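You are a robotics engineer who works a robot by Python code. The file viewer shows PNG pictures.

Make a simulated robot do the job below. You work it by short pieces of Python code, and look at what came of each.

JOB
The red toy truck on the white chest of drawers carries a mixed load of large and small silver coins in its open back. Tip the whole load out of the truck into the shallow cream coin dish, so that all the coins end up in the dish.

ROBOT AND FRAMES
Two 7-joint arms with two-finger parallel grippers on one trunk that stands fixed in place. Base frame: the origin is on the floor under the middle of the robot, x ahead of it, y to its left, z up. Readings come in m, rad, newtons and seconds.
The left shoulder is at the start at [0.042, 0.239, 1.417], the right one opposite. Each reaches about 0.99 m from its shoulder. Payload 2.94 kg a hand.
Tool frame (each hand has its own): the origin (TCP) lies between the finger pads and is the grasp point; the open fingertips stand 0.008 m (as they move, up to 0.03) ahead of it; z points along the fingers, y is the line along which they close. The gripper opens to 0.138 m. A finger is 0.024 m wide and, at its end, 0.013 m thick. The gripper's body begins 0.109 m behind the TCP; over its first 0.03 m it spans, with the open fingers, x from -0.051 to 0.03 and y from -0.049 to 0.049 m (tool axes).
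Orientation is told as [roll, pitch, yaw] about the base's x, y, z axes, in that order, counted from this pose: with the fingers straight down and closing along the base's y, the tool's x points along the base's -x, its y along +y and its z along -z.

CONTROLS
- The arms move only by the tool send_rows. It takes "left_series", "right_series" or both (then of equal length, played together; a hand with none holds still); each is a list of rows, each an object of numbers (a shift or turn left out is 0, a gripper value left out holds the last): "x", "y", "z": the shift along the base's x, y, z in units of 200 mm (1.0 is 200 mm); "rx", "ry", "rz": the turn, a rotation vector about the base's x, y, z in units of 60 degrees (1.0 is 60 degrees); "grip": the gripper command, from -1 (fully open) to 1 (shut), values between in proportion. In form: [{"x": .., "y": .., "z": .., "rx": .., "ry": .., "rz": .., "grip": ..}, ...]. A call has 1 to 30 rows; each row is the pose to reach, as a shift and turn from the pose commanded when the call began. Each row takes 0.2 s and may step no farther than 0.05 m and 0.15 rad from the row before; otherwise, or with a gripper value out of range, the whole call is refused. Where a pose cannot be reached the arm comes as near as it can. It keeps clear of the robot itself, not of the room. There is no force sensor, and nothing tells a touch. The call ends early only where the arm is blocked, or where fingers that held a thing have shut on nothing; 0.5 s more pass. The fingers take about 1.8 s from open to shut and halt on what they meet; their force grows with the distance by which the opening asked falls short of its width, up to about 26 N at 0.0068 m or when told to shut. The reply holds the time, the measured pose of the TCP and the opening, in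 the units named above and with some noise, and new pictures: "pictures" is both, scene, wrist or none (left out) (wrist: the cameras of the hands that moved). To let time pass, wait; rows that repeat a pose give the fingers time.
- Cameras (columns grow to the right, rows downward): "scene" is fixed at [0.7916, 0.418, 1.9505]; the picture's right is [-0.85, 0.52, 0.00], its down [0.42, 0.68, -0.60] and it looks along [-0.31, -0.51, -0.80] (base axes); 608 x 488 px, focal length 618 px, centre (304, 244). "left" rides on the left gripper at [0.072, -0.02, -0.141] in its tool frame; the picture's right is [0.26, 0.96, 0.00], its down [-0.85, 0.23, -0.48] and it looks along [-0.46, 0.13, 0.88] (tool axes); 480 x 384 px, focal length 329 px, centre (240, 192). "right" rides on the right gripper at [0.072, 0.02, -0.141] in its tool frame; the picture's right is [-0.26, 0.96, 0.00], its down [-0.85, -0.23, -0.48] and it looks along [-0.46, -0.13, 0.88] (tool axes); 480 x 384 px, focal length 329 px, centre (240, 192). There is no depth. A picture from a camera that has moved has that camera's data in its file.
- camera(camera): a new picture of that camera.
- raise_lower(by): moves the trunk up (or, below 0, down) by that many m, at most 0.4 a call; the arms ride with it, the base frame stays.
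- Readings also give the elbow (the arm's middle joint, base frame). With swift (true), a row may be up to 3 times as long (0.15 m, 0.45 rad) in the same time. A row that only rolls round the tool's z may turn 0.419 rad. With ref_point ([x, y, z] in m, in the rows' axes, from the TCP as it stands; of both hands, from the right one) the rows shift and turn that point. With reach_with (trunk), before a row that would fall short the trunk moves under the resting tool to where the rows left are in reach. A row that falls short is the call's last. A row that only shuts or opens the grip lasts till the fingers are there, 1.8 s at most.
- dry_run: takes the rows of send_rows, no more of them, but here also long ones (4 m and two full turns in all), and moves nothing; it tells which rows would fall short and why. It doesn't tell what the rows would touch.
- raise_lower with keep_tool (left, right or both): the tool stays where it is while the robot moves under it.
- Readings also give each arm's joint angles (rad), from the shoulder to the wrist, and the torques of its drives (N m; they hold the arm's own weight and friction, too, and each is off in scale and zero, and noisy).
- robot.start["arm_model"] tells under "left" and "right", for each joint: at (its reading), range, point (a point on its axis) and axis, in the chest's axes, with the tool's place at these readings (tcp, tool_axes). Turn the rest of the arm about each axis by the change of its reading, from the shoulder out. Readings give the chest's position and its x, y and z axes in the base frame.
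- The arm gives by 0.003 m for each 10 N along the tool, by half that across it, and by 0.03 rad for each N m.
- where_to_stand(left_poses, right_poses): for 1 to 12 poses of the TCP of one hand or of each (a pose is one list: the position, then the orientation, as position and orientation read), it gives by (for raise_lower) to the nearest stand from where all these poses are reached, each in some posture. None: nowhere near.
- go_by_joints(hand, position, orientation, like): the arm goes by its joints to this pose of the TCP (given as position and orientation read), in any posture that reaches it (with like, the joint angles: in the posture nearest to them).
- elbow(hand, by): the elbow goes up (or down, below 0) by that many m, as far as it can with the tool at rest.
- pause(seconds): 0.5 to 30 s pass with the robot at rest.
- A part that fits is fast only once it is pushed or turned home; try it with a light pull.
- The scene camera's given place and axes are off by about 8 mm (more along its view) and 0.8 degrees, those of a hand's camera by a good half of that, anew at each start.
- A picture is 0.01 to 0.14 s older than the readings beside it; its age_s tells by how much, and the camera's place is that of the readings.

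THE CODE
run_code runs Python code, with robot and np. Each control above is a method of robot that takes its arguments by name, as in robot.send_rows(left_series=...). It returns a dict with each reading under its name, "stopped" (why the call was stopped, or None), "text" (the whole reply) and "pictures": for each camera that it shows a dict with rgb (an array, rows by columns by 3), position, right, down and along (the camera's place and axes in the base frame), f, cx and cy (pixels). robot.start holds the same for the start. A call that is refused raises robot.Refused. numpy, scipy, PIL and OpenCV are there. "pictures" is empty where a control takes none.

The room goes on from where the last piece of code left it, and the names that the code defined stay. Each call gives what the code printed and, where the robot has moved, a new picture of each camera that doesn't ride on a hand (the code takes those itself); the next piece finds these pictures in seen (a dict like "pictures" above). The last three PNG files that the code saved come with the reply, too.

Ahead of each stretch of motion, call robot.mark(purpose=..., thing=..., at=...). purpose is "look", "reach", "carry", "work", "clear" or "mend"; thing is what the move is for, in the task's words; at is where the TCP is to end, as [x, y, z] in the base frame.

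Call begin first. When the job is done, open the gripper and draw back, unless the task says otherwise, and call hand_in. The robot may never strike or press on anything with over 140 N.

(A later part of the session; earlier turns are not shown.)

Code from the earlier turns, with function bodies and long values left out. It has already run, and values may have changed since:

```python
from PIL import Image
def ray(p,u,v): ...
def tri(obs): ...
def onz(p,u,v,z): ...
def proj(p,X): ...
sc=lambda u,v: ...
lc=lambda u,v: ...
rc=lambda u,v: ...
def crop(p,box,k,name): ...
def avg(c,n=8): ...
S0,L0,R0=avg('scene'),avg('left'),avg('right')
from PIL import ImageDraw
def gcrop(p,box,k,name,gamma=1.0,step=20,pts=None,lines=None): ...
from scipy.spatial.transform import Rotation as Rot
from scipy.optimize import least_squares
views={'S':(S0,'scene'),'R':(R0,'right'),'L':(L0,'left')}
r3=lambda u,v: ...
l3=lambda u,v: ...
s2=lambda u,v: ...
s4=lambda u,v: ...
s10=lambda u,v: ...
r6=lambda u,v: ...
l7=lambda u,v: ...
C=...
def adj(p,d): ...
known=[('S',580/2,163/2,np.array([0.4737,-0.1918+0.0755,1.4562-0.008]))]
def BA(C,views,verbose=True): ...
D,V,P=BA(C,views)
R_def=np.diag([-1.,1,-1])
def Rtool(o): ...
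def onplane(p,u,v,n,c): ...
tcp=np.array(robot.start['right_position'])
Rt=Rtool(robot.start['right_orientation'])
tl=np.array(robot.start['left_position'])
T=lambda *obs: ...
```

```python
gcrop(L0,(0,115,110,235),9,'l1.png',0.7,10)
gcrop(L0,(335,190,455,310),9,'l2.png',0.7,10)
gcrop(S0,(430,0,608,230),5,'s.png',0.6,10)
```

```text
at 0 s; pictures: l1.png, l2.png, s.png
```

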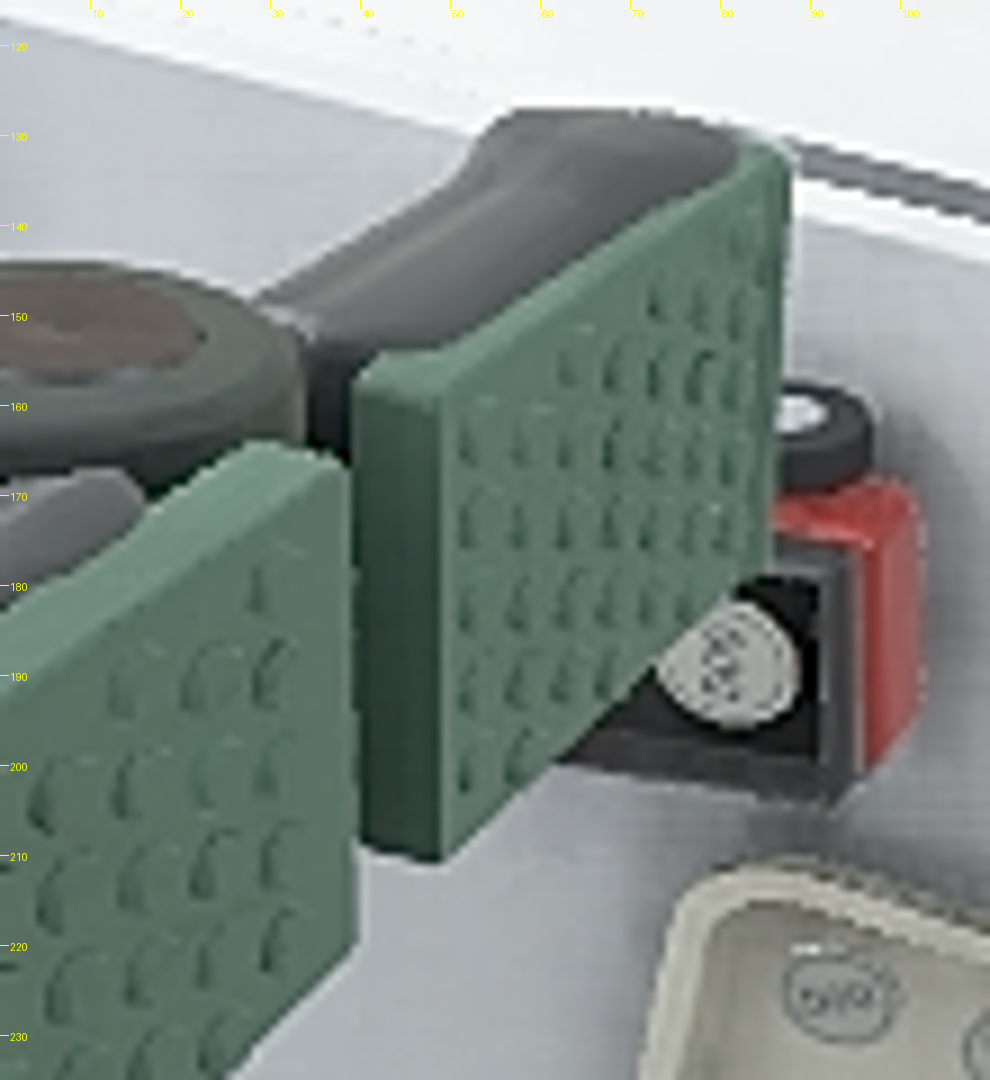

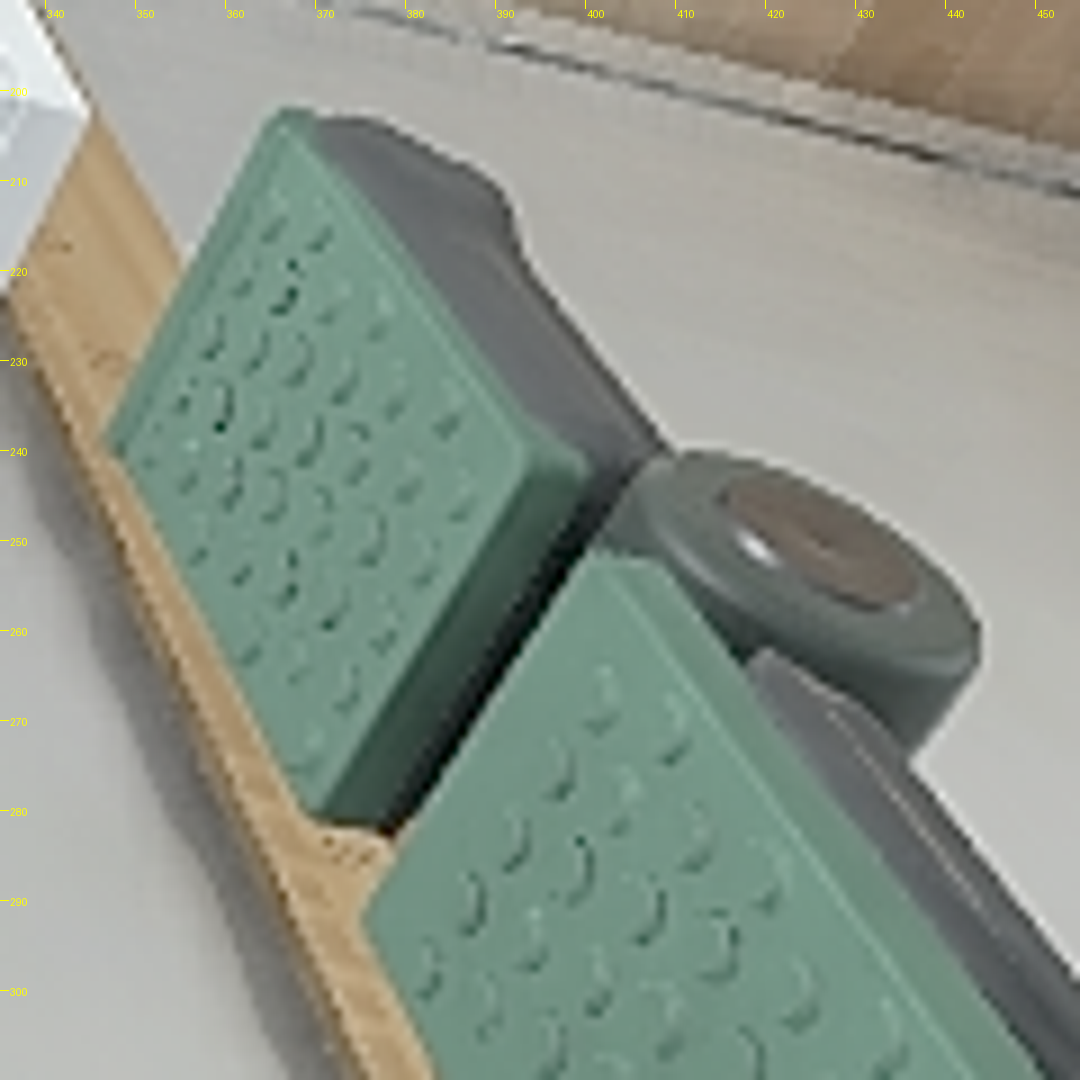

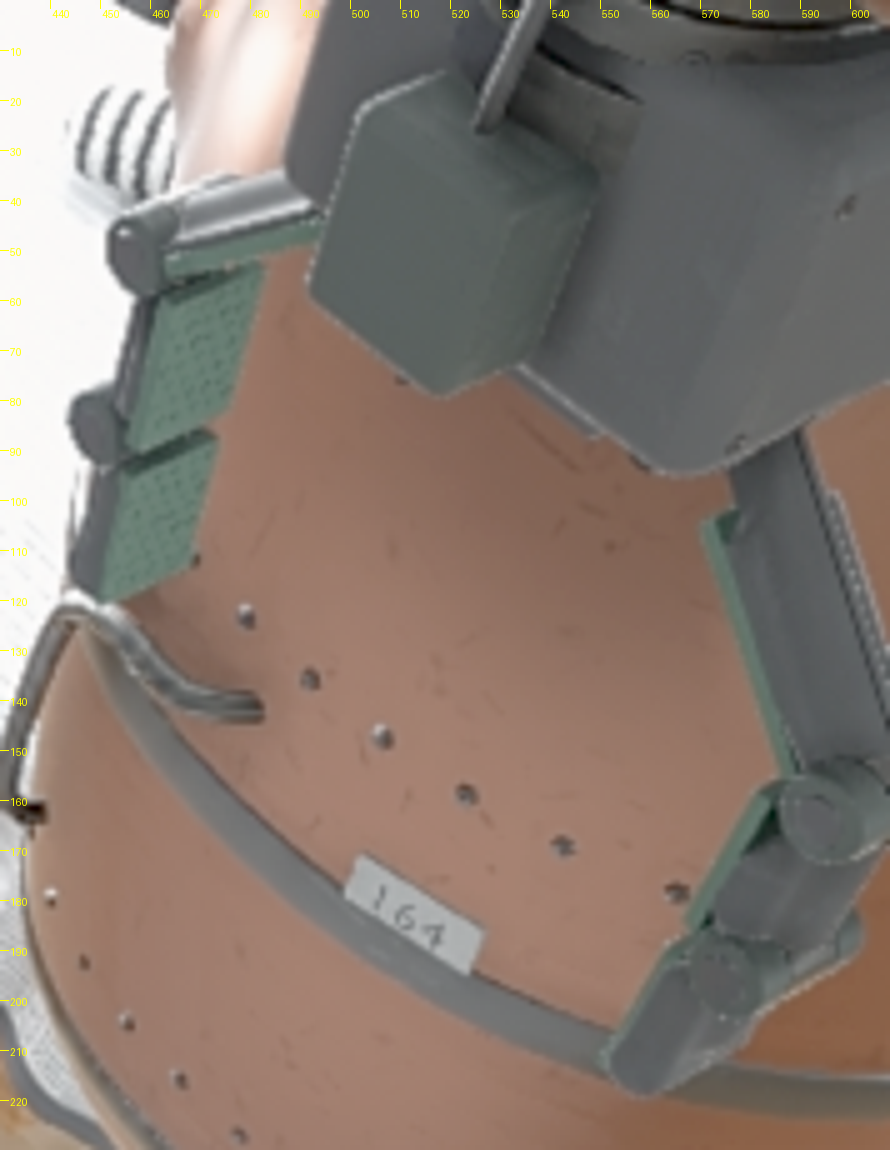

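```python
la=lambda u,v:('L',u/9,115+v/9); lb=lambda u,v:('L',335+u/9,190+v/9); s5=lambda u,v:('S',430+u/5,v/5)
poses={'left':(tl,Rtool([0,0,0])),'right':(tcp,Rtool([0.0005,0,0]))}
pads=[('left',la(785,155),1,-1,0),('left',la(772,560),-1,-1,0),('left',la(440,862),-1,-1,1),('left',la(445,385),1,-1,1),
('left',lb(280,110),1,1,0),('left',lb(105,445),-1,1,0),('left',lb(312,818),-1,1,1),('left',lb(528,438),1,1,1),
('left',s5(100,603),1,-1,0),('left',s5(190,568),-1,-1,0),('left',s5(118,478),1,-1,1),('left',s5(218,438),-1,-1,1),('left',s5(600,1060),1,1,0),('left',s5(672,948),1,1,1),
('right',r3(1168,348),1,1,0),('right',r3(1172,497),-1,1,0),('right',r3(1289,587),-1,1,1),('right',r3(1291,417),1,1,1),
('right',r3(293,572),1,-1,0),('right',r3(355,685),-1,-1,0),('right',r3(272,812),-1,-1,1),('right',r3(195,688),1,-1,1)]
C['tail']=C['tail'][:2]
def BA2(C,views,verbose=True):
    names=list(C); cams=['scene','right','left']
    X0=np.array([tri([(views[k][0],u,v) for k,u,v in C[n]])[0] for n in names])
    def unpack(x):
        D={c:x[6*i:6*i+6] for i,c in enumerate(cams)}
        return D,{k:adj(p,D[c]) for k,(p,c) in views.items()},x[18:21],x[21:].reshape(-1,3)
    def padres(V,g):
        return [proj(V[k],poses[h][0]+poses[h][1]@np.array([sx*g[0],sy*0.069,g[1+iz]]))-[u,v] for h,(k,u,v),sx,sy,iz in pads]
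    def res(x):
        D,V,g,X=unpack(x); r=[]
        for n,Xi in zip(names,X):
            for k,u,v in C[n]: r+=list((proj(V[k],Xi)-[u,v])/0.6)
        r+=list(np.ravel(padres(V,g))/0.9)
        r+=list(D['scene']/np.array([.005,.005,.009,.009,.009,.009]))
        for c in cams[1:]: r+=list(D[c]/np.array([.004,.004,.006,.006,.006,.006]))
        return np.array(r)
    s=least_squares(res,np.r_[np.zeros(18),0.0115,0.005,-0.03,X0.ravel()],loss='soft_l1',x_scale=0.01)
    D,V,g,X=unpack(s.x)
    if verbose:
        for c in cams: print(c,D[c])
        print(g,np.round(np.linalg.norm(padres(V,g),axis=1),1))
        for n,Xi in zip(names,X): print(n,Xi,[round(float(np.linalg.norm(proj(V[k],Xi)-[u,v])),1) for k,u,v in C[n]])
    return D,V,dict(zip(names,X))
D,V,P=BA2(C,views)

AM=robot.start['arm_model']; chest_p=np.array(robot.start['chest position']); chest_R=np.array(robot.start['chest axes']).T
def fk(h,q):
    m=AM[h]; Rr=np.eye(3); t=np.zeros(3); pts=[]
    for a,p,ax,qi in zip(m['at'],m['point'],m['axis'],q):
        p=np.array(p); ax=np.array(ax); ax=ax/np.linalg.norm(ax)
        pts.append(chest_p+chest_R@(Rr@p+t))
        Ri=Rot.from_rotvec(ax*(qi-a)).as_matrix(); t=t+Rr@(p-Ri@p); Rr=Rr@Ri
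    return chest_p+chest_R@(Rr@np.array(m['tcp'])+t), chest_R@Rr@np.array(m['tool_axes']).T, np.array(pts)
def ik(h,p,Rm,q0):
    rg=np.array(AM[h]['range'])
    def f(q):
        a,b,_=fk(h,q); return np.r_[(a-p)*100,Rot.from_matrix(b@Rm.T).as_rotvec()*30,(q-q0)*0.3]
    s=least_squares(f,np.clip(q0,rg[:,0]+.021,rg[:,1]-.021),bounds=(rg[:,0]+.02,rg[:,1]-.02)); return s.x,np.linalg.norm(s.fun[:6])
print(fk('left',AM['left']['at'])[:2])
Rx=lambda d:Rot.from_euler('x',d,degrees=True).as_matrix(); Ry=lambda d:Rot.from_euler('y',d,degrees=True).as_matrix(); Rz=lambda d:Rot.from_euler('z',d,degrees=True).as_matrix()
def Rhand(az,dip,roll): return Rz(az)@Ry(-(90-dip))@R_def@Rz(-roll)
for h in ['left','right']:
    q=np.array(AM[h]['at']); p0=poses[h][0]
    keys=[(p0,0,90,0),([0.55,-0.085,1.195],4.6,15,0),([0.65,-0.077,1.165],4.6,15,0),([0.77,-0.08,1.21],0,15,0),([0.77,-0.03,1.25],0,25,90),([0.77,0.0,1.25],0,25,135)]
    print(h)
    for a,b in zip(keys,keys[1:]):
        for s_ in np.linspace(0,1,8)[1:]:
            q,e=ik(h,np.array(a[0])*(1-s_)+np.array(b[0])*s_,Rhand(*(np.array(a[1:])*(1-s_)+np.array(b[1:])*s_)),q)
        print(q,round(e,3),fk(h,q)[2][[3,5]].ravel())
```

```text
scene [ 0.0221 -0.0143 -0.0031 -0.0236 -0.0019 -0.0057]
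right [-0.0013  0.0094  0.013   0.0323  0.0043 -0.0048]
left [ 0.0058 -0.0011  0.0043  0.0231  0.0065 -0.0012]
[ 0.0113  0.0089 -0.0243] [ 0.3  2.   0.4  1.1  0.4  1.9  0.2  2.1  6.9 32.  10.1 32.   3.2  3.3  0.5  2.9  0.6  1.5  0.5  0.9  1.1  1.6]
h1r [0.5618 0.0946 1.0958] [0.1, 0.2]
h2l [ 0.5564 -0.0725  0.9063] [0.4, 0.5]
h2r [0.5577 0.0945 0.9015] [0.0, 0.0]
h3l [ 0.5509 -0.0726  0.718 ] [0.2, 0.3]
h3r [0.5522 0.0942 0.7088] [0.0, 0.0]
h4l [ 0.5468 -0.0718  0.5191] [0.4, 0.5]
h4r [0.5492 0.0953 0.5056] [0.3, 0.3]
hf1 [ 0.8338 -0.1188  1.1583] [0.2, 0.2]
hf2 [ 0.8342 -0.1005  1.1576] [0.1, 0.1]
hf3 [ 0.834  -0.0441  1.1581] [0.1, 0.1]
hf4 [ 0.8343 -0.032   1.158 ] [0.1, 0.1]
eye [ 0.8695 -0.0022  1.2852] [0.0, 0.0]
ear [ 0.8754 -0.009   1.3122] [0.2, 1.3, 0.7]
tail [ 0.8417 -0.1445  1.1894] [0.2, 0.3]
frBR [0.8287 0.0919 1.1313] [1.9, 2.2, 0.5]
frBL [ 0.8327 -0.2078  1.1319] [0.4, 0.3]
c1 [ 0.7319 -0.024   1.132 ] [0.3, 0.4, 0.2]
c2 [0.7365 0.0128 1.1318] [0.6, 0.4, 0.5]
c3 [0.7421 0.0457 1.132 ] [0.5, 0.2, 0.5]
c4 [0.7725 0.0057 1.1305] [0.3, 0.4, 0.5]
tc1 [ 0.6326 -0.0635  1.1742] [0.5, 0.4]
tc2 [ 0.6302 -0.0361  1.175 ] [0.9, 0.7, 0.5]
cabFN [ 0.6162 -0.1302  1.1883] [0.2, 0.2]
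cabFF [ 0.6602 -0.1255  1.1883] [0.0, 0.0]
cabRF [ 0.6566 -0.0915  1.1891] [0.2, 0.2]
bedFF [ 0.6578 -0.0833  1.1788] [1.0, 0.8]
bedRF [ 0.651  -0.0137  1.1807] [0.3, 0.3, 0.3]
bedFN [ 0.6105 -0.0874  1.1813] [0.1, 0.1]
lion [ 0.5965 -0.2244  1.1625] [0.9, 0.6]
patch [ 0.714  -0.2225  1.3513] [2.1, 1.1]
(array([0.3994, 0.1654, 1.5244]), array([[-1.0001, -0.0005,  0.0002],
       [-0.0005,  1.    , -0.0016],
       [-0.0002, -0.0016, -1.0001]]))
left
[ 1.8905  0.191  -1.7575  1.853  -2.531   1.7909 -0.884 ] 0.002 [ 0.3975  0.1387  1.4939  0.3025 -0.1049  1.2615]
[ 1.8152  0.226  -1.836   1.6166 -2.6318  1.5456 -0.97  ] 0.0 [ 0.4079  0.1606  1.469   0.4025 -0.0969  1.2315]
[ 1.8206  0.2924 -1.8233  1.3276 -2.6444  1.1714 -1.1672] 0.0 [ 0.4104  0.1831  1.4793  0.5217 -0.08    1.2765]
[ 1.5641  0.5285 -1.3072  1.4469 -2.6332  1.2477 -0.1267] 0.001 [ 0.4177  0.2927  1.4246  0.5371 -0.03    1.3587]
[ 1.3806  0.5645 -1.0729  1.5265 -2.7505  1.3056  0.4847] 0.0 [ 0.4101  0.3271  1.3676  0.5371 -0.      1.3587]
right
[ 1.91    0.627  -2.0234  2.3382 -2.8423  1.6584 -0.7662] 0.026 [ 0.3931 -0.2982  1.5408  0.3025 -0.1047  1.2617]
[ 1.9914  0.4767 -2.2378  2.0118 -2.8423  1.3575 -0.6045] 0.001 [ 0.3934 -0.2402  1.5523  0.4025 -0.0969  1.2315]
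[ 2.0125  0.4799 -2.2318  1.6304 -2.7008  1.0378 -0.7665] 0.001 [ 0.3902 -0.2389  1.5601  0.5217 -0.08    1.2765]
[ 2.321   0.2034 -2.5456  1.4716 -2.2049  0.5795 -2.3149] 0.004 [ 0.331  -0.1182  1.6254  0.5371 -0.0301  1.3586]
[ 2.3312  0.1388 -2.5456  1.4725 -2.2552  0.605  -2.982 ] 1.586 [ 0.3253 -0.0954  1.6185  0.5284 -0.011   1.3481]
at 0 s; pictures: none, as the robot has not moved
```

```python
pads=[(h,o,(-sx if o[0]=='S' else sx),sy,iz) for h,o,sx,sy,iz in pads]
D,V,P=BA2(C,views)
```

```text
scene [ 0.004  -0.0038  0.0077 -0.0085  0.0126  0.0023]
right [-0.0012  0.0103  0.0089  0.0235  0.0039 -0.0037]
left [ 0.0072  0.0002  0.0004  0.0168 -0.0018  0.0001]
[ 0.0115  0.0041 -0.0287] [0.3 1.6 0.7 1.1 0.7 2.1 0.4 1.5 0.7 0.7 3.1 1.3 0.3 2.5 0.6 3.  1.1 1.6 0.7 0.9 1.6 1.7]
h1r [0.5643 0.092  1.1037] [0.2, 0.2]
h2l [ 0.5595 -0.0748  0.9177] [0.2, 0.2]
h2r [0.5615 0.0911 0.9113] [0.1, 0.1]
h3l [ 0.5553 -0.0755  0.7317] [0.0, 0.1]
h3r [0.5573 0.09   0.721 ] [0.1, 0.2]
h4l [ 0.5526 -0.0752  0.5358] [0.1, 0.1]
h4r [0.5557 0.0903 0.5209] [0.1, 0.1]
hf1 [ 0.8312 -0.1206  1.1714] [0.1, 0.1]
hf2 [ 0.8318 -0.1024  1.1705] [0.0, 0.0]
hf3 [ 0.8322 -0.0466  1.1703] [0.1, 0.1]
hf4 [ 0.8326 -0.0346  1.1701] [0.1, 0.1]
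eye [ 0.867  -0.0048  1.296 ] [0.3, 0.4]
ear [ 0.8735 -0.0105  1.3218] [0.3, 0.8, 0.2]
tail [ 0.8385 -0.1459  1.2025] [0.1, 0.1]
frBR [0.8272 0.0869 1.1453] [1.1, 2.0, 0.3]
frBL [ 0.8276 -0.2072  1.1457] [0.8, 0.5]
c1 [ 0.7316 -0.0267  1.1435] [0.5, 0.4, 0.1]
c2 [0.7364 0.0096 1.1432] [0.1, 0.1, 0.2]
c3 [0.7421 0.042  1.1435] [0.2, 0.2, 0.1]
c4 [0.7714 0.0025 1.1427] [0.4, 0.4, 0.2]
tc1 [ 0.6339 -0.0653  1.1829] [0.2, 0.2]
tc2 [ 0.6316 -0.0382  1.1836] [0.3, 0.4, 0.4]
cabFN [ 0.6173 -0.1312  1.1966] [0.2, 0.2]
cabFF [ 0.6607 -0.1265  1.1972] [0.1, 0.1]
cabRF [ 0.6575 -0.0929  1.1978] [0.1, 0.1]
bedFF [ 0.6586 -0.0848  1.1878] [0.8, 0.7]
bedRF [ 0.6525 -0.016   1.1892] [0.5, 0.3, 0.2]
bedFN [ 0.612  -0.0888  1.1895] [0.4, 0.3]
lion [ 0.5968 -0.2244  1.172 ] [0.3, 0.3]
patch [ 0.7149 -0.2227  1.3572] [0.4, 0.3]
at 0 s; pictures: none, as the robot has not moved
```

```python
def BA3(C,views,verbose=True,extra=None):
    names=list(C); cams=['scene','right','left']
    X0=np.array([tri([(views[k][0],u,v) for k,u,v in C[n]])[0] for n in names])
    def unpack(x):
        D={c:x[6*i:6*i+6] for i,c in enumerate(cams)}
        return D,{k:adj(p,D[c]) for k,(p,c) in views.items()},x[18:22],x[22:].reshape(-1,3)
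    def padres(V,g):
        return [proj(V[k],poses[h][0]+poses[h][1]@np.array([sx*g[3*iz],sy*0.069,g[1+iz]]))-[u,v] for h,(k,u,v),sx,sy,iz in pads]
    def res(x):
        D,V,g,X=unpack(x); r=[]; Q=dict(zip(names,X))
        for n,Xi in zip(names,X):
            for k,u,v in C[n]: r+=list((proj(V[k],Xi)-[u,v])/0.6)
        r+=list(np.ravel(padres(V,g))/1.5)
        r+=list(D['scene']/np.array([.005,.005,.009,.009,.009,.009]))
        for c in cams[1:]: r+=list(D[c]/np.array([.004,.004,.006,.006,.006,.006]))
        for grp in (['h1r','h2r','h3r','h4r'],['h2l','h3l','h4l']):
            A=np.array([Q[n][:2] for n in grp]); r+=list(((A-A.mean(0))/0.001).ravel())
        for grp in (['c1','c2','c3','c4'],['hf1','hf2','hf3','hf4']):
            A=np.array([Q[n][2] for n in grp]); r+=list((A-A.mean())/0.0005)
        for i in '234': r.append((Q['h'+i+'l'][2]-Q['h'+i+'r'][2])/0.003)
        return np.array(r)
    s=least_squares(res,np.r_[np.zeros(18),0.0115,0.005,-0.03,0.0115,X0.ravel()],loss='soft_l1',f_scale=2,x_scale=0.01)
    D,V,g,X=unpack(s.x)
    if verbose:
        for c in cams: print(c,D[c])
        print(g,np.round(np.linalg.norm(padres(V,g),axis=1),1))
        for n,Xi in list(zip(names,X))[14:]: print(n,Xi,[round(float(np.linalg.norm(proj(V[k],Xi)-[u,v])),1) for k,u,v in C[n]])
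    return D,V,dict(zip(names,X))
D,V,P=BA3(C,views)
cmd={'p':np.array(robot.start['left_position']),'R':Rtool(robot.start['left_orientation'])}
def mkrows(path,grip=None):
    rows=[]
    for i,(p,Rm) in enumerate(path):
        d=(np.array(p)-cmd['p'])/0.2; rv=Rot.from_matrix(Rm@cmd['R'].T).as_rotvec()/np.radians(60)
        row=dict(zip(['x','y','z','rx','ry','rz'],map(float,np.r_[d,rv])))
        if grip is not None and grip[i] is not None: row['grip']=float(grip[i])
        rows.append(row)
    return rows
def steps(path):
    pp=[(cmd['p'],cmd['R'])]+list(path)
    return max(np.linalg.norm(np.array(a[0])-b[0]) for a,b in zip(pp,pp[1:])),max(Rot.from_matrix(a[1]@b[1].T).magnitude() for a,b in zip(pp,pp[1:]))
def go(path,grip=None,pictures='none'):
    r=robot.send_rows(left_series=mkrows(path,grip),pictures=pictures)
    if r['stopped'] is None: cmd['p'],cmd['R']=np.array(path[-1][0]),path[-1][1]
    print(r['stopped']); print('\n'.join(l for l in r['text'].split('\n') if not l.startswith('right_j')))
    return r
keys=[([0.56,-0.084,1.19],4.6,15,0),([0.655,-0.076,1.162],4.6,15,0),([0.66,-0.076,1.21],4.6,15,0),([0.77,-0.08,1.21],0,15,0),([0.78,-0.03,1.24],0,25,90),([0.78,0.01,1.23],0,25,135)]
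print(robot.dry_run(left_series=mkrows([(np.array(k[0]),Rhand(*k[1:])) for k in keys]))['text'])
```

```text
scene [ 0.0052 -0.0064  0.0036 -0.0134  0.0081  0.0065]
right [-0.0018  0.008   0.0093  0.0096  0.0085 -0.0025]
left [ 0.007  -0.002   0.0009  0.0039 -0.0016 -0.0001]
[ 0.0116  0.0045 -0.028   0.0115] [0.8 1.5 1.4 1.8 1.5 2.4 0.8 1.6 0.6 0.8 3.1 1.3 0.5 3.1 0.8 2.7 1.9 2.1 1.4 1.  2.1 1.3]
frBR [0.8324 0.0881 1.149 ] [1.2, 1.9, 0.3]
frBL [ 0.8327 -0.2063  1.1496] [0.9, 0.7]
c1 [ 0.7367 -0.0257  1.146 ] [0.4, 0.4, 0.1]
c2 [0.7415 0.0107 1.146 ] [0.2, 0.1, 0.1]
c3 [0.7473 0.0431 1.146 ] [0.2, 0.2, 0.2]
c4 [0.7766 0.0037 1.146 ] [0.4, 0.4, 0.2]
tc1 [ 0.6382 -0.0647  1.1842] [0.1, 0.1]
tc2 [ 0.636  -0.0374  1.1848] [0.3, 0.4, 0.5]
cabFN [ 0.6214 -0.1307  1.1977] [0.2, 0.2]
cabFF [ 0.665  -0.126   1.1988] [0.1, 0.1]
cabRF [ 0.6618 -0.0923  1.1993] [0.0, 0.0]
bedFF [ 0.6628 -0.0841  1.1895] [0.8, 0.7]
bedRF [ 0.657  -0.0152  1.1907] [0.5, 0.4, 0.3]
bedFN [ 0.6162 -0.0883  1.1905] [0.4, 0.3]
lion [ 0.6012 -0.224   1.173 ] [0.3, 0.3]
patch [ 0.718  -0.2226  1.3591] [0.6, 0.4]
every row is in reach
at 0 s; pictures: scene
```

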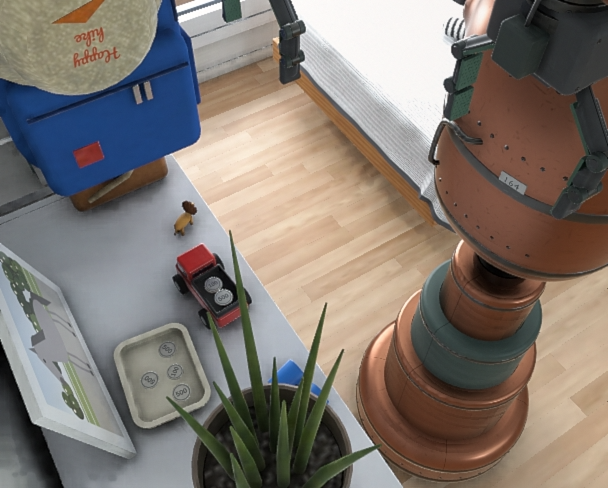

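```python
ease=lambda s:s*s*(3-2*s)
Rg=Rhand(5,15,0); pg=np.array([0.652,-0.075,1.162]); pre=pg-0.075*Rg[:,2]
p0=cmd['p'].copy(); n=16
path=[]
for i in range(1,n+1):
    s=ease(i/n)
    c=np.array([0.50,-0.07,1.24])
    p=(1-s)**2*p0+2*s*(1-s)*(0.5*c+0.25*(p0+pre))+s*s*pre
    path.append((p,Rhand(5*s,90-75*s,0)))
print(steps(path))
robot.mark(purpose='reach',thing='red toy truck',at=pg.tolist())
r=go(path)
L1=avg('left',4); st1=r
gcrop(L1,(0,0,480,384),3,'l.png',0.8,20)
```

```text
(np.float64(0.04532935021446589), 0.12234995468741933)
None
clock: 3.6
left_position: [0.5805, -0.0823, 1.1796]
left_orientation: [0.008, -1.307, 0.081]
left_finger_gap: 0.138
left_joint angles: [1.939, 0.162, -1.861, 1.763, -2.492, 1.665, -0.829]
left_joint torques: [15.2, 9.91, 8.04, -1.57, -1.12, 0.93, 0.21]
left_elbow: [0.3885, 0.1274, 1.5053]
right_position: [0.4742, -0.1921, 1.456]
right_orientation: [0.001, 0.0, 0.0]
right_finger_gap: 0.1381
right_elbow: [0.3049, -0.4594, 1.5652]
left joints allow a turn about the tool's z of: [2.618, -4.189]
trunk travel left (down, up): [-0.557, 0.177]
chest position: [0.0042, -0.0009, 1.3859]
chest axes: [[1.0, 0.0, -0.009], [0.0, 1.0, 0.0003], [0.009, -0.0003, 1.0]]
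at 4 s; pictures: scene, l.png
```

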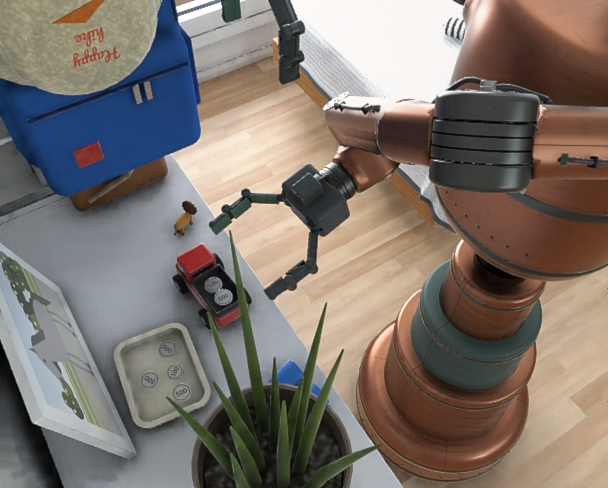

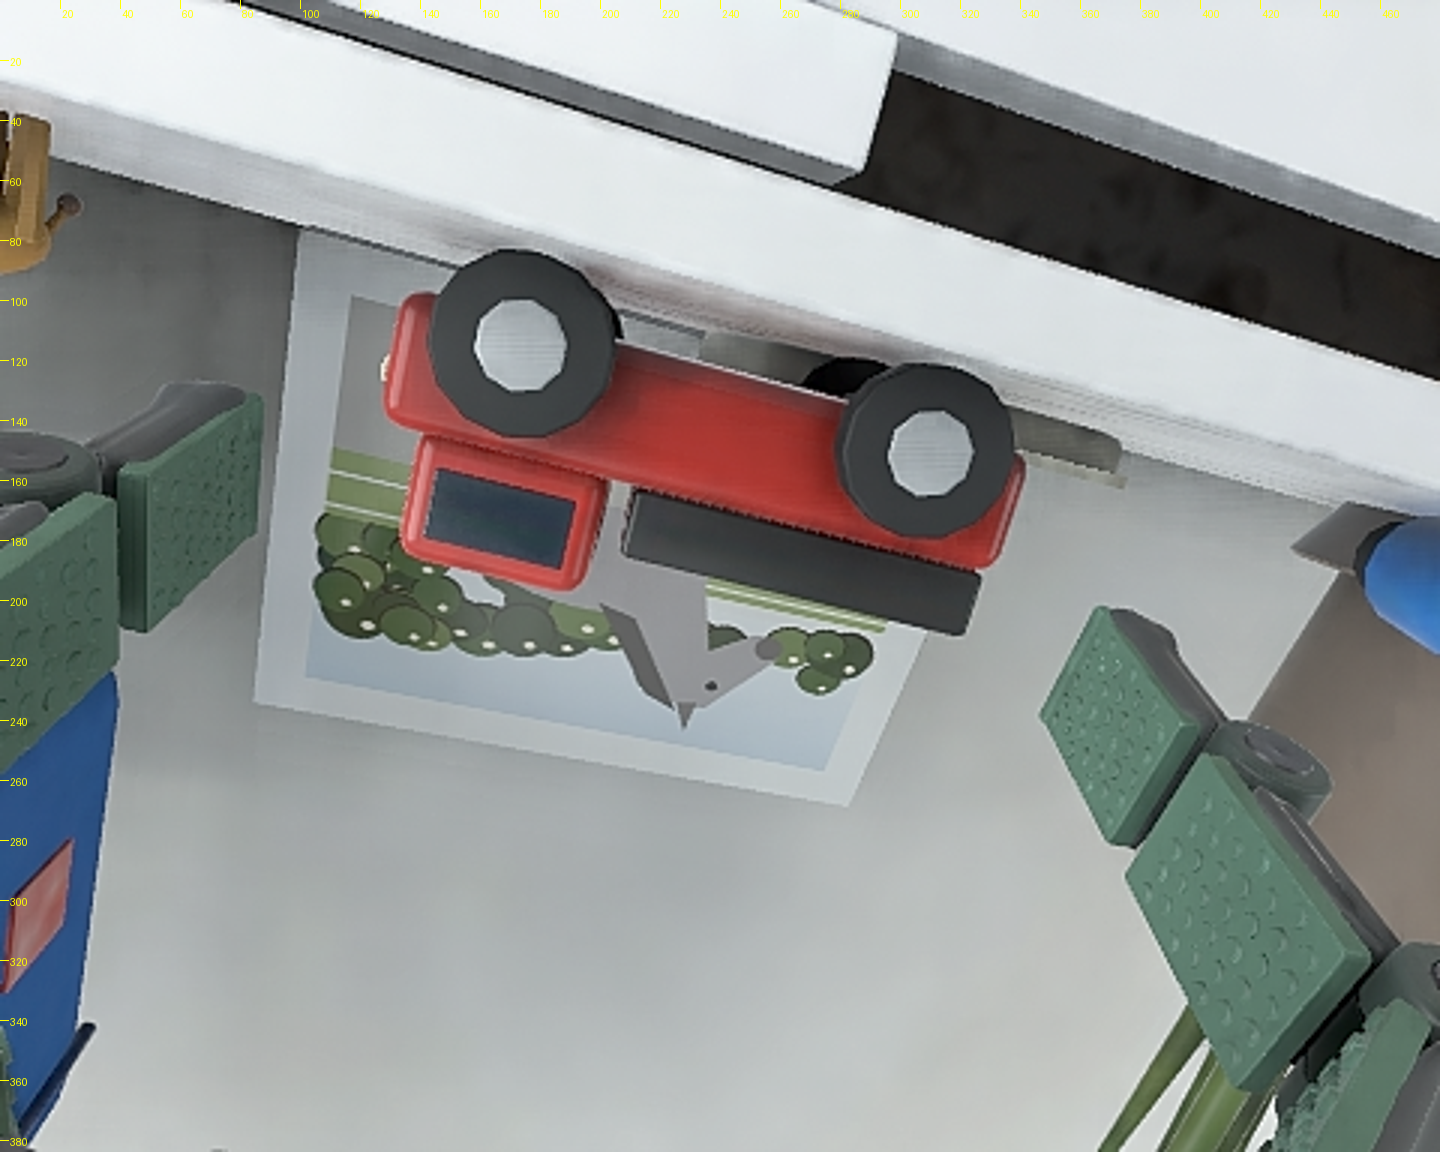

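```python
views['L1']=(L1,'left')
m3=lambda u,v:('L1',u/3,v/3); r10=lambda u,v:('R',290+u/10,120+v/10)
C['hubF']=[m3(521,345),r10(250,368)]; C['hubR']=[m3(931,453),r10(772,197)]
C['win']=[m3(499,517),r10(335,546)]
C['eye'].append(m3(711,685)); C['ear'].append(m3(684,728)); C['patch'].append(m3(38,915))
C['bedFN'].append(m3(625,555)); C['bedRN']=[m3(963,635),la(848,562)]
D,V,P=BA3(C,views)
r_=P['hubR']-P['hubF']; yaw=np.degrees(np.arctan2(-r_[0],r_[1])); print('yaw',yaw,np.linalg.norm(r_))
W=Rz(5)@[1,0,0]; Rr_=Rz(5)@[0,1,0]
tcp1=np.array(st1['left_position'])
cw=W@P['bedRN']-0.001
for nm,(u,v) in dict(front=(391,355),light=(381,370),rear=(1014,510),top=(700,498),bot=(720,364),wheelbot=(542,252),wheelbot2=(955,366),cabtop=(490,578),bedtop=(800,597)).items():
    X=onplane(V['L1'],u/3,v/3,W,cw+(0.009 if nm=='light' else 0.002 if nm in('front','rear') else -0.011 if 'wheel' in nm else 0)); print(nm,X,'r rel',round(Rr_@(X-pg),4),'w rel',round(W@(X-pg),4))
for (u,v),sg in [((263,398),-1),((258,530),-1),((1100,607),1),((1042,718),1)]:
    Rm=Rtool(st1['left_orientation']); X=onplane(V['L1'],u/3,v/3,Rm[:,2],Rm[:,2]@tcp1+0.0045); print(Rm.T@(X-tcp1))
S1=adj(avg('scene',4),D['scene'])
def padlines(p,Rm,gap=0.138):
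    return [[p+Rm@np.array([x,sg*gap/2,z]) for x,z in [(-.012,.005),(.012,.005),(.012,-.07),(-.012,-.07),(-.012,.005)]] for sg in (1,-1)]
gcrop(S1,(150,170,330,340),6,'s.png',0.7,10,lines=padlines(tcp1,Rm)+padlines(pg,Rg))
gcrop(V['L1'],(60,50,400,280),4,'l.png',0.8,20,lines=padlines(tcp1,Rm)+padlines(pg,Rg))
```

```text
scene [ 0.0043 -0.0065  0.0014 -0.0171  0.0084  0.0041]
right [-0.0018  0.0073  0.0108  0.0096  0.0086 -0.002 ]
left [ 0.0065 -0.0028  0.0023  0.0039  0.0013 -0.0026]
[ 0.0116  0.0061 -0.0265  0.0115] [1.1 1.7 1.4 1.6 1.2 2.1 0.7 2.  0.5 1.  3.4 1.5 1.2 3.7 0.9 2.8 1.7 2.  1.5 1.1 2.  1.1]
frBR [0.8352 0.0898 1.1445] [1.3, 1.9, 0.4]
frBL [ 0.836  -0.2063  1.1442] [1.1, 0.9]
c1 [ 0.739  -0.0247  1.1415] [0.3, 0.4, 0.1]
c2 [0.7438 0.0119 1.1415] [0.3, 0.1, 0.3]
c3 [0.7496 0.0445 1.1416] [0.1, 0.2, 0.2]
c4 [0.7791 0.0049 1.1415] [0.3, 0.4, 0.2]
tc1 [ 0.64   -0.0639  1.1798] [0.1, 0.1]
tc2 [ 0.6377 -0.0366  1.1808] [0.2, 0.2, 0.3]
cabFN [ 0.6232 -0.1303  1.1931] [0.1, 0.1]
cabFF [ 0.6671 -0.1256  1.1942] [0.1, 0.1]
cabRF [ 0.6638 -0.0917  1.1949] [0.0, 0.0]
bedFF [ 0.6648 -0.0834  1.1851] [0.7, 0.7]
bedRF [ 0.6588 -0.0143  1.1868] [0.5, 0.5, 0.2]
bedFN [ 0.6181 -0.0874  1.1849] [0.9, 0.2, 0.2]
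lion [ 0.603  -0.2244  1.1676] [0.3, 0.3]
patch [ 0.7204 -0.2228  1.3558] [0.5, 0.4, 0.2]
hubF [ 0.6076 -0.1148  1.1501] [0.0, 0.0]
hubR [ 0.601  -0.0394  1.15  ] [0.2, 0.6]
win [ 0.6214 -0.1125  1.1836] [0.0, 0.1]
bedRN [ 0.6101 -0.0171  1.1841] [0.4, 1.5]
yaw 5.001643816982099 0.07566312740246371
front [ 0.6216 -0.1375  1.1584] r rel -0.0597 w rel -0.0357
light [ 0.6288 -0.1399  1.1621] r rel -0.0626 w rel -0.0287
rear [ 0.6109 -0.0149  1.1572] r rel 0.0635 w rel -0.0357
top [ 0.6143 -0.0763  1.1699] r rel 0.002 w rel -0.0377
bot [ 0.6145 -0.079   1.1445] r rel -0.0007 w rel -0.0377
wheelbot [ 0.6066 -0.1145  1.1342] r rel -0.0354 w rel -0.0487
wheelbot2 [ 0.6    -0.0402  1.1342] r rel 0.0392 w rel -0.0487
cabtop [ 0.6173 -0.1116  1.1949] r rel -0.0335 w rel -0.0377
bedtop [ 0.6121 -0.0522  1.1842] r rel 0.0262 w rel -0.0377
[ 0.0121 -0.0674  0.0045]
[-0.0105 -0.067   0.0045]
[0.0124 0.0697 0.0045]
[-0.0113  0.0697  0.0045]
at 4 s; pictures: s.png, l.png
```

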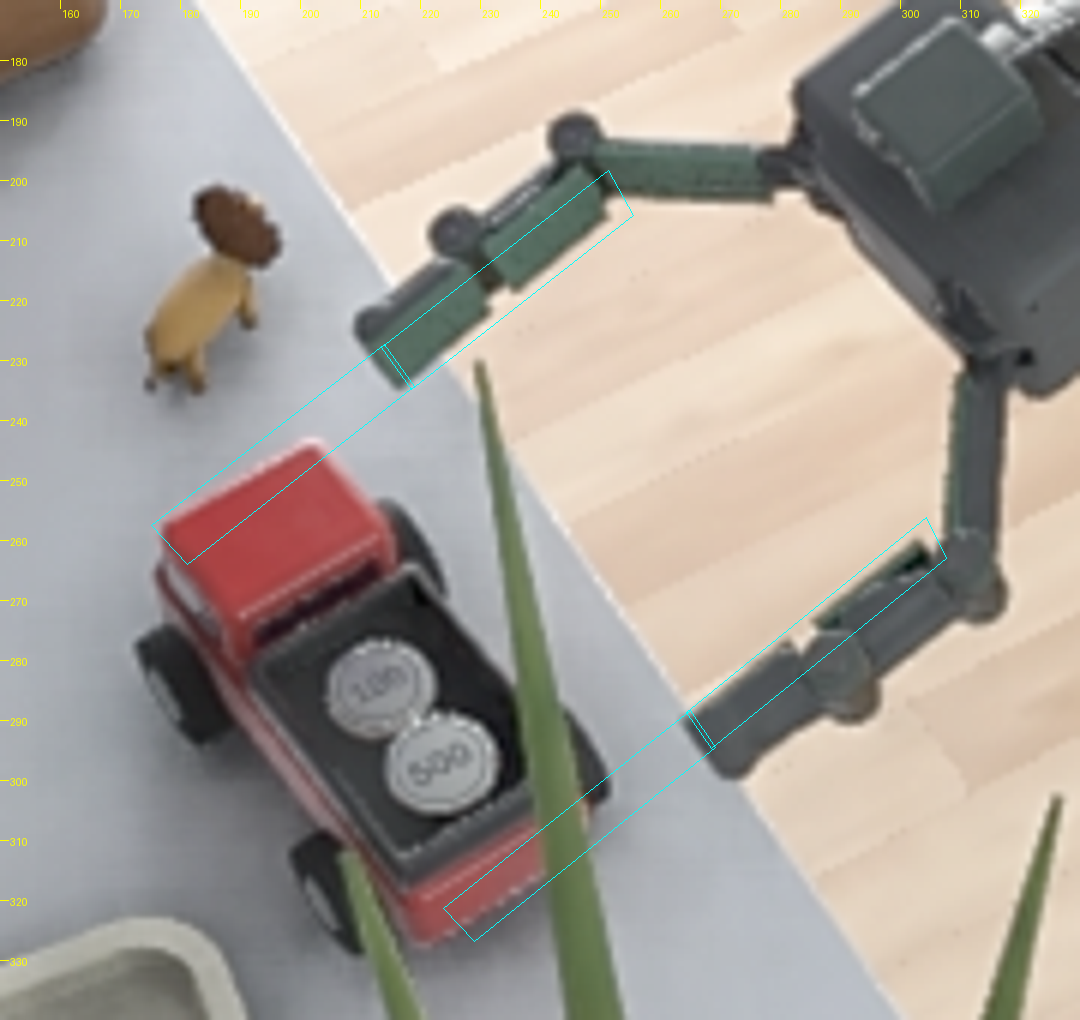

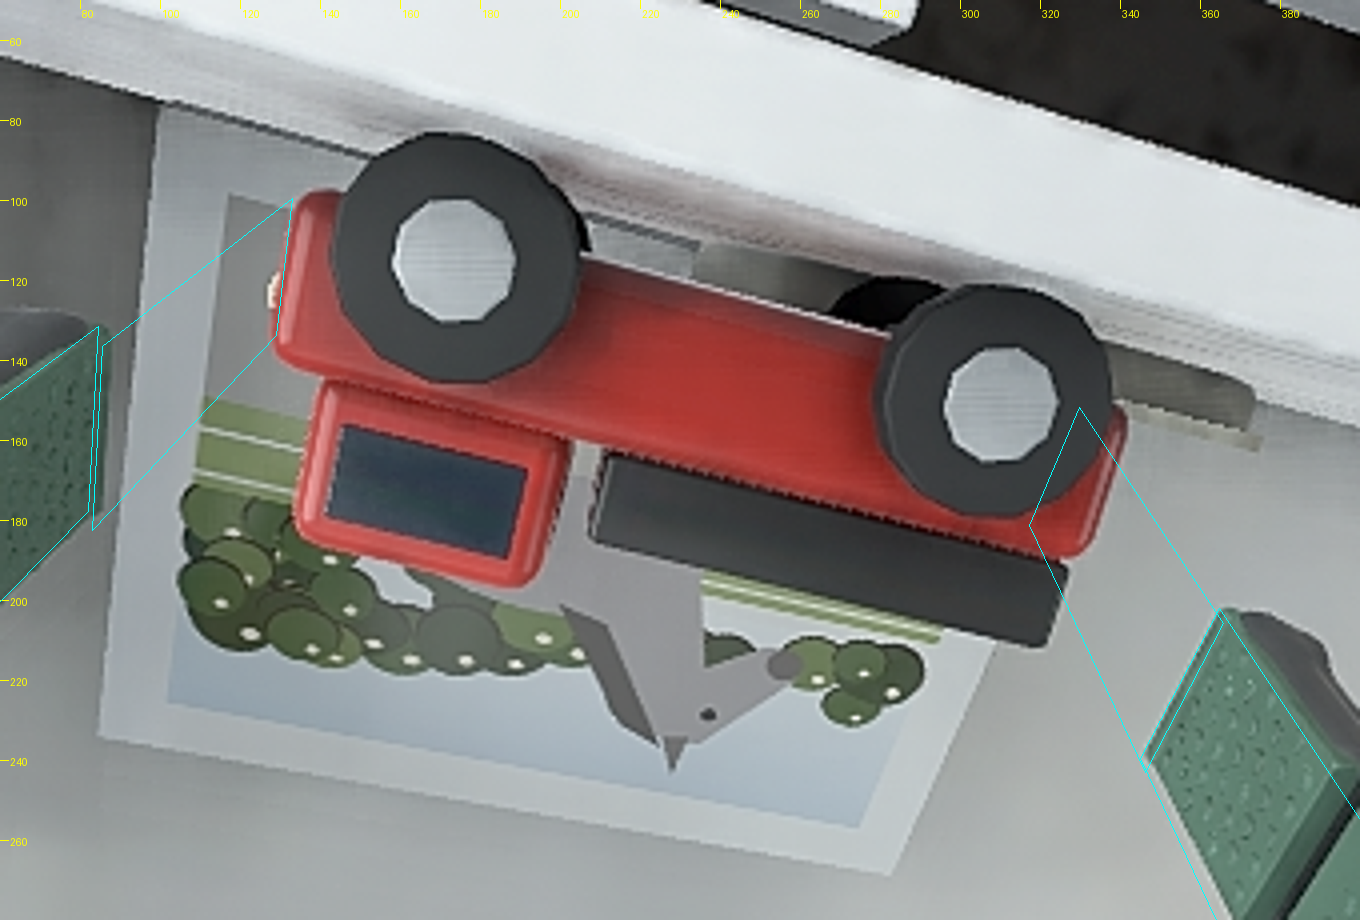

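```python
pg2=np.array([0.643,-0.0755,1.158]); p0=cmd['p'].copy(); n=7
path=[(p0+(pg2-p0)*ease(i/n),Rg) for i in range(1,n+1)]
robot.mark(purpose='reach',thing='red toy truck',at=pg2.tolist())
r=go(path); st2=r
L2=adj(avg('left',3),D['left']); S2=adj(avg('scene',4),D['scene'])
gcrop(L2,(0,0,480,384),2.5,'l.png',0.8,20)
gcrop(S2,(150,190,310,350),6,'s.png',0.7,10)
```

```text
None
clock: 5.6
left_position: [0.643, -0.0762, 1.1572]
left_orientation: [0.008, -1.308, 0.077]
left_finger_gap: 0.138
left_joint angles: [1.878, 0.175, -1.922, 1.604, -2.559, 1.513, -0.88]
left_joint torques: [16.77, 10.8, 8.62, -2.23, -1.2, 0.72, 0.21]
left_elbow: [0.399, 0.1363, 1.482]
right_position: [0.4741, -0.1922, 1.4559]
right_orientation: [0.001, 0.0, 0.0]
right_finger_gap: 0.1381
right_elbow: [0.3049, -0.4594, 1.5652]
left joints allow a turn about the tool's z of: [2.618, -4.189]
trunk travel left (down, up): [-0.557, 0.177]
chest position: [0.0041, -0.0009, 1.3859]
chest axes: [[1.0, 0.0, -0.0089], [0.0, 1.0, 0.0003], [0.0089, -0.0003, 1.0]]
at 6 s; pictures: scene, l.png, s.png
```

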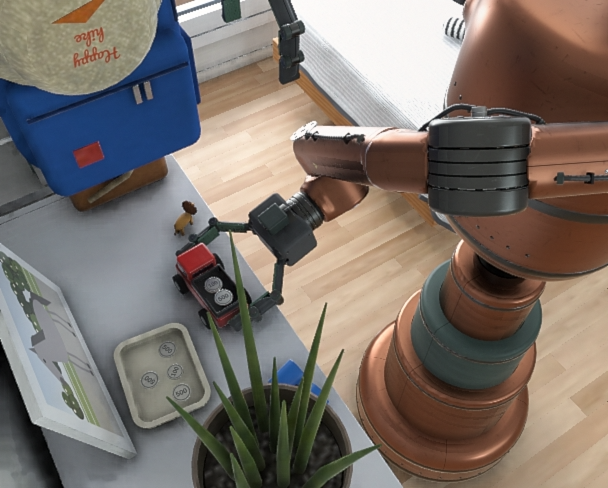

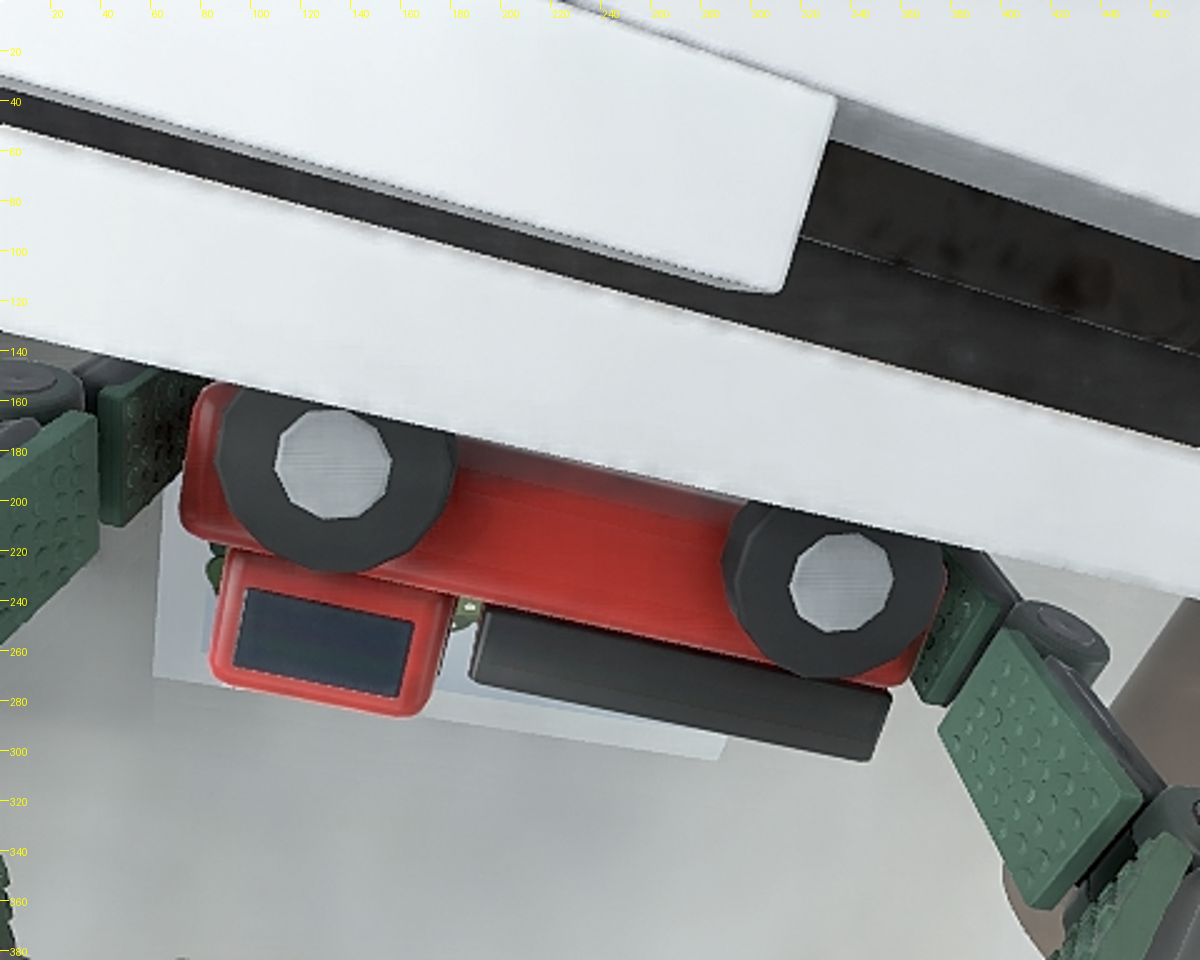

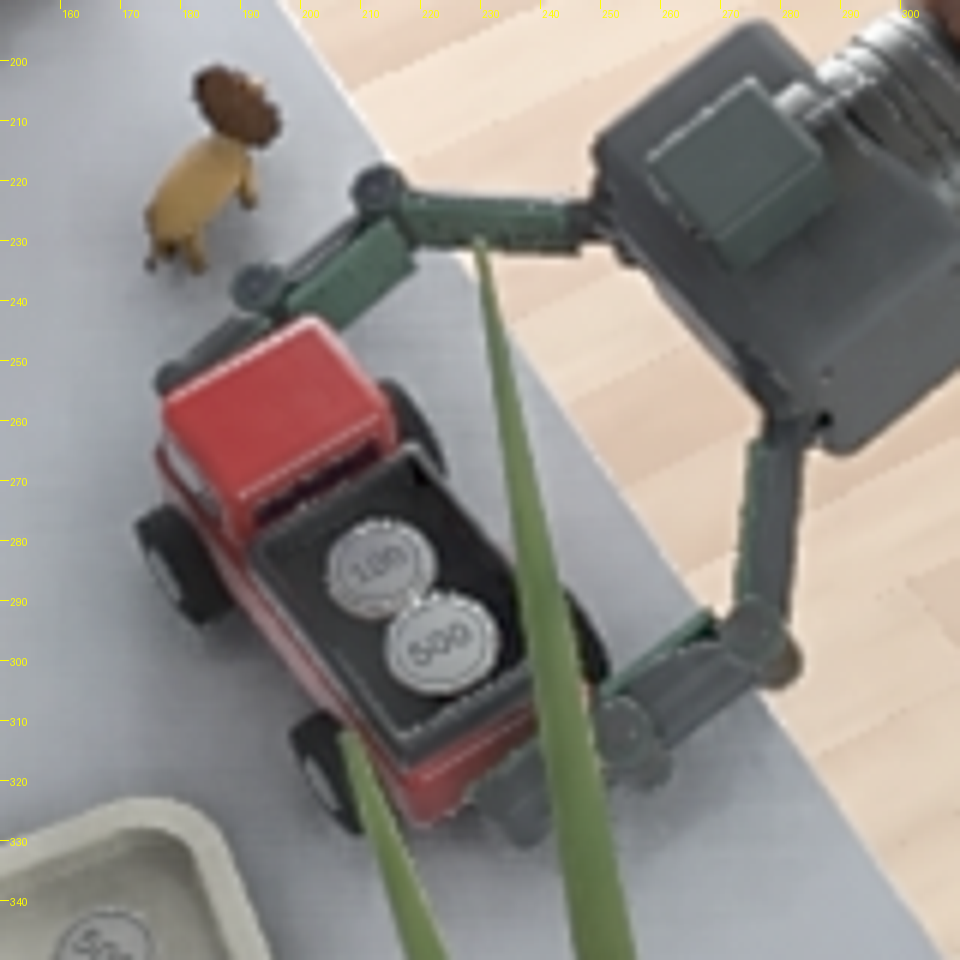

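```python
r=go([(cmd['p'],cmd['R'])],grip=[1]); st3=r
L3=adj(avg('left',3),D['left']); S3=adj(avg('scene',4),D['scene'])
gcrop(L3,(0,0,480,384),2.5,'l.png',0.8,20)
gcrop(S3,(150,190,310,350),6,'s.png',0.7,10)
gcrop(V['S'],(105,315,225,435),9,'d.png',0.9,10)
```

```text
None
clock: 6.8
left_position: [0.6428, -0.0761, 1.1573]
left_orientation: [0.005, -1.307, 0.078]
left_finger_gap: 0.125
left_joint angles: [1.878, 0.173, -1.922, 1.604, -2.559, 1.515, -0.88]
left_joint torques: [16.88, 10.98, 7.75, -1.48, -0.87, 0.3, 0.15]
left_elbow: [0.399, 0.1363, 1.482]
right_position: [0.474, -0.192, 1.456]
right_orientation: [0.001, 0.0, 0.0]
right_finger_gap: 0.1381
right_elbow: [0.3049, -0.4594, 1.5652]
left joints allow a turn about the tool's z of: [2.618, -4.189]
trunk travel left (down, up): [-0.557, 0.177]
chest position: [0.004, -0.0007, 1.3859]
chest axes: [[1.0, 0.0, -0.0088], [0.0, 1.0, 0.0002], [0.0088, -0.0002, 1.0]]
at 7 s; pictures: scene, l.png, s.png, d.png
```

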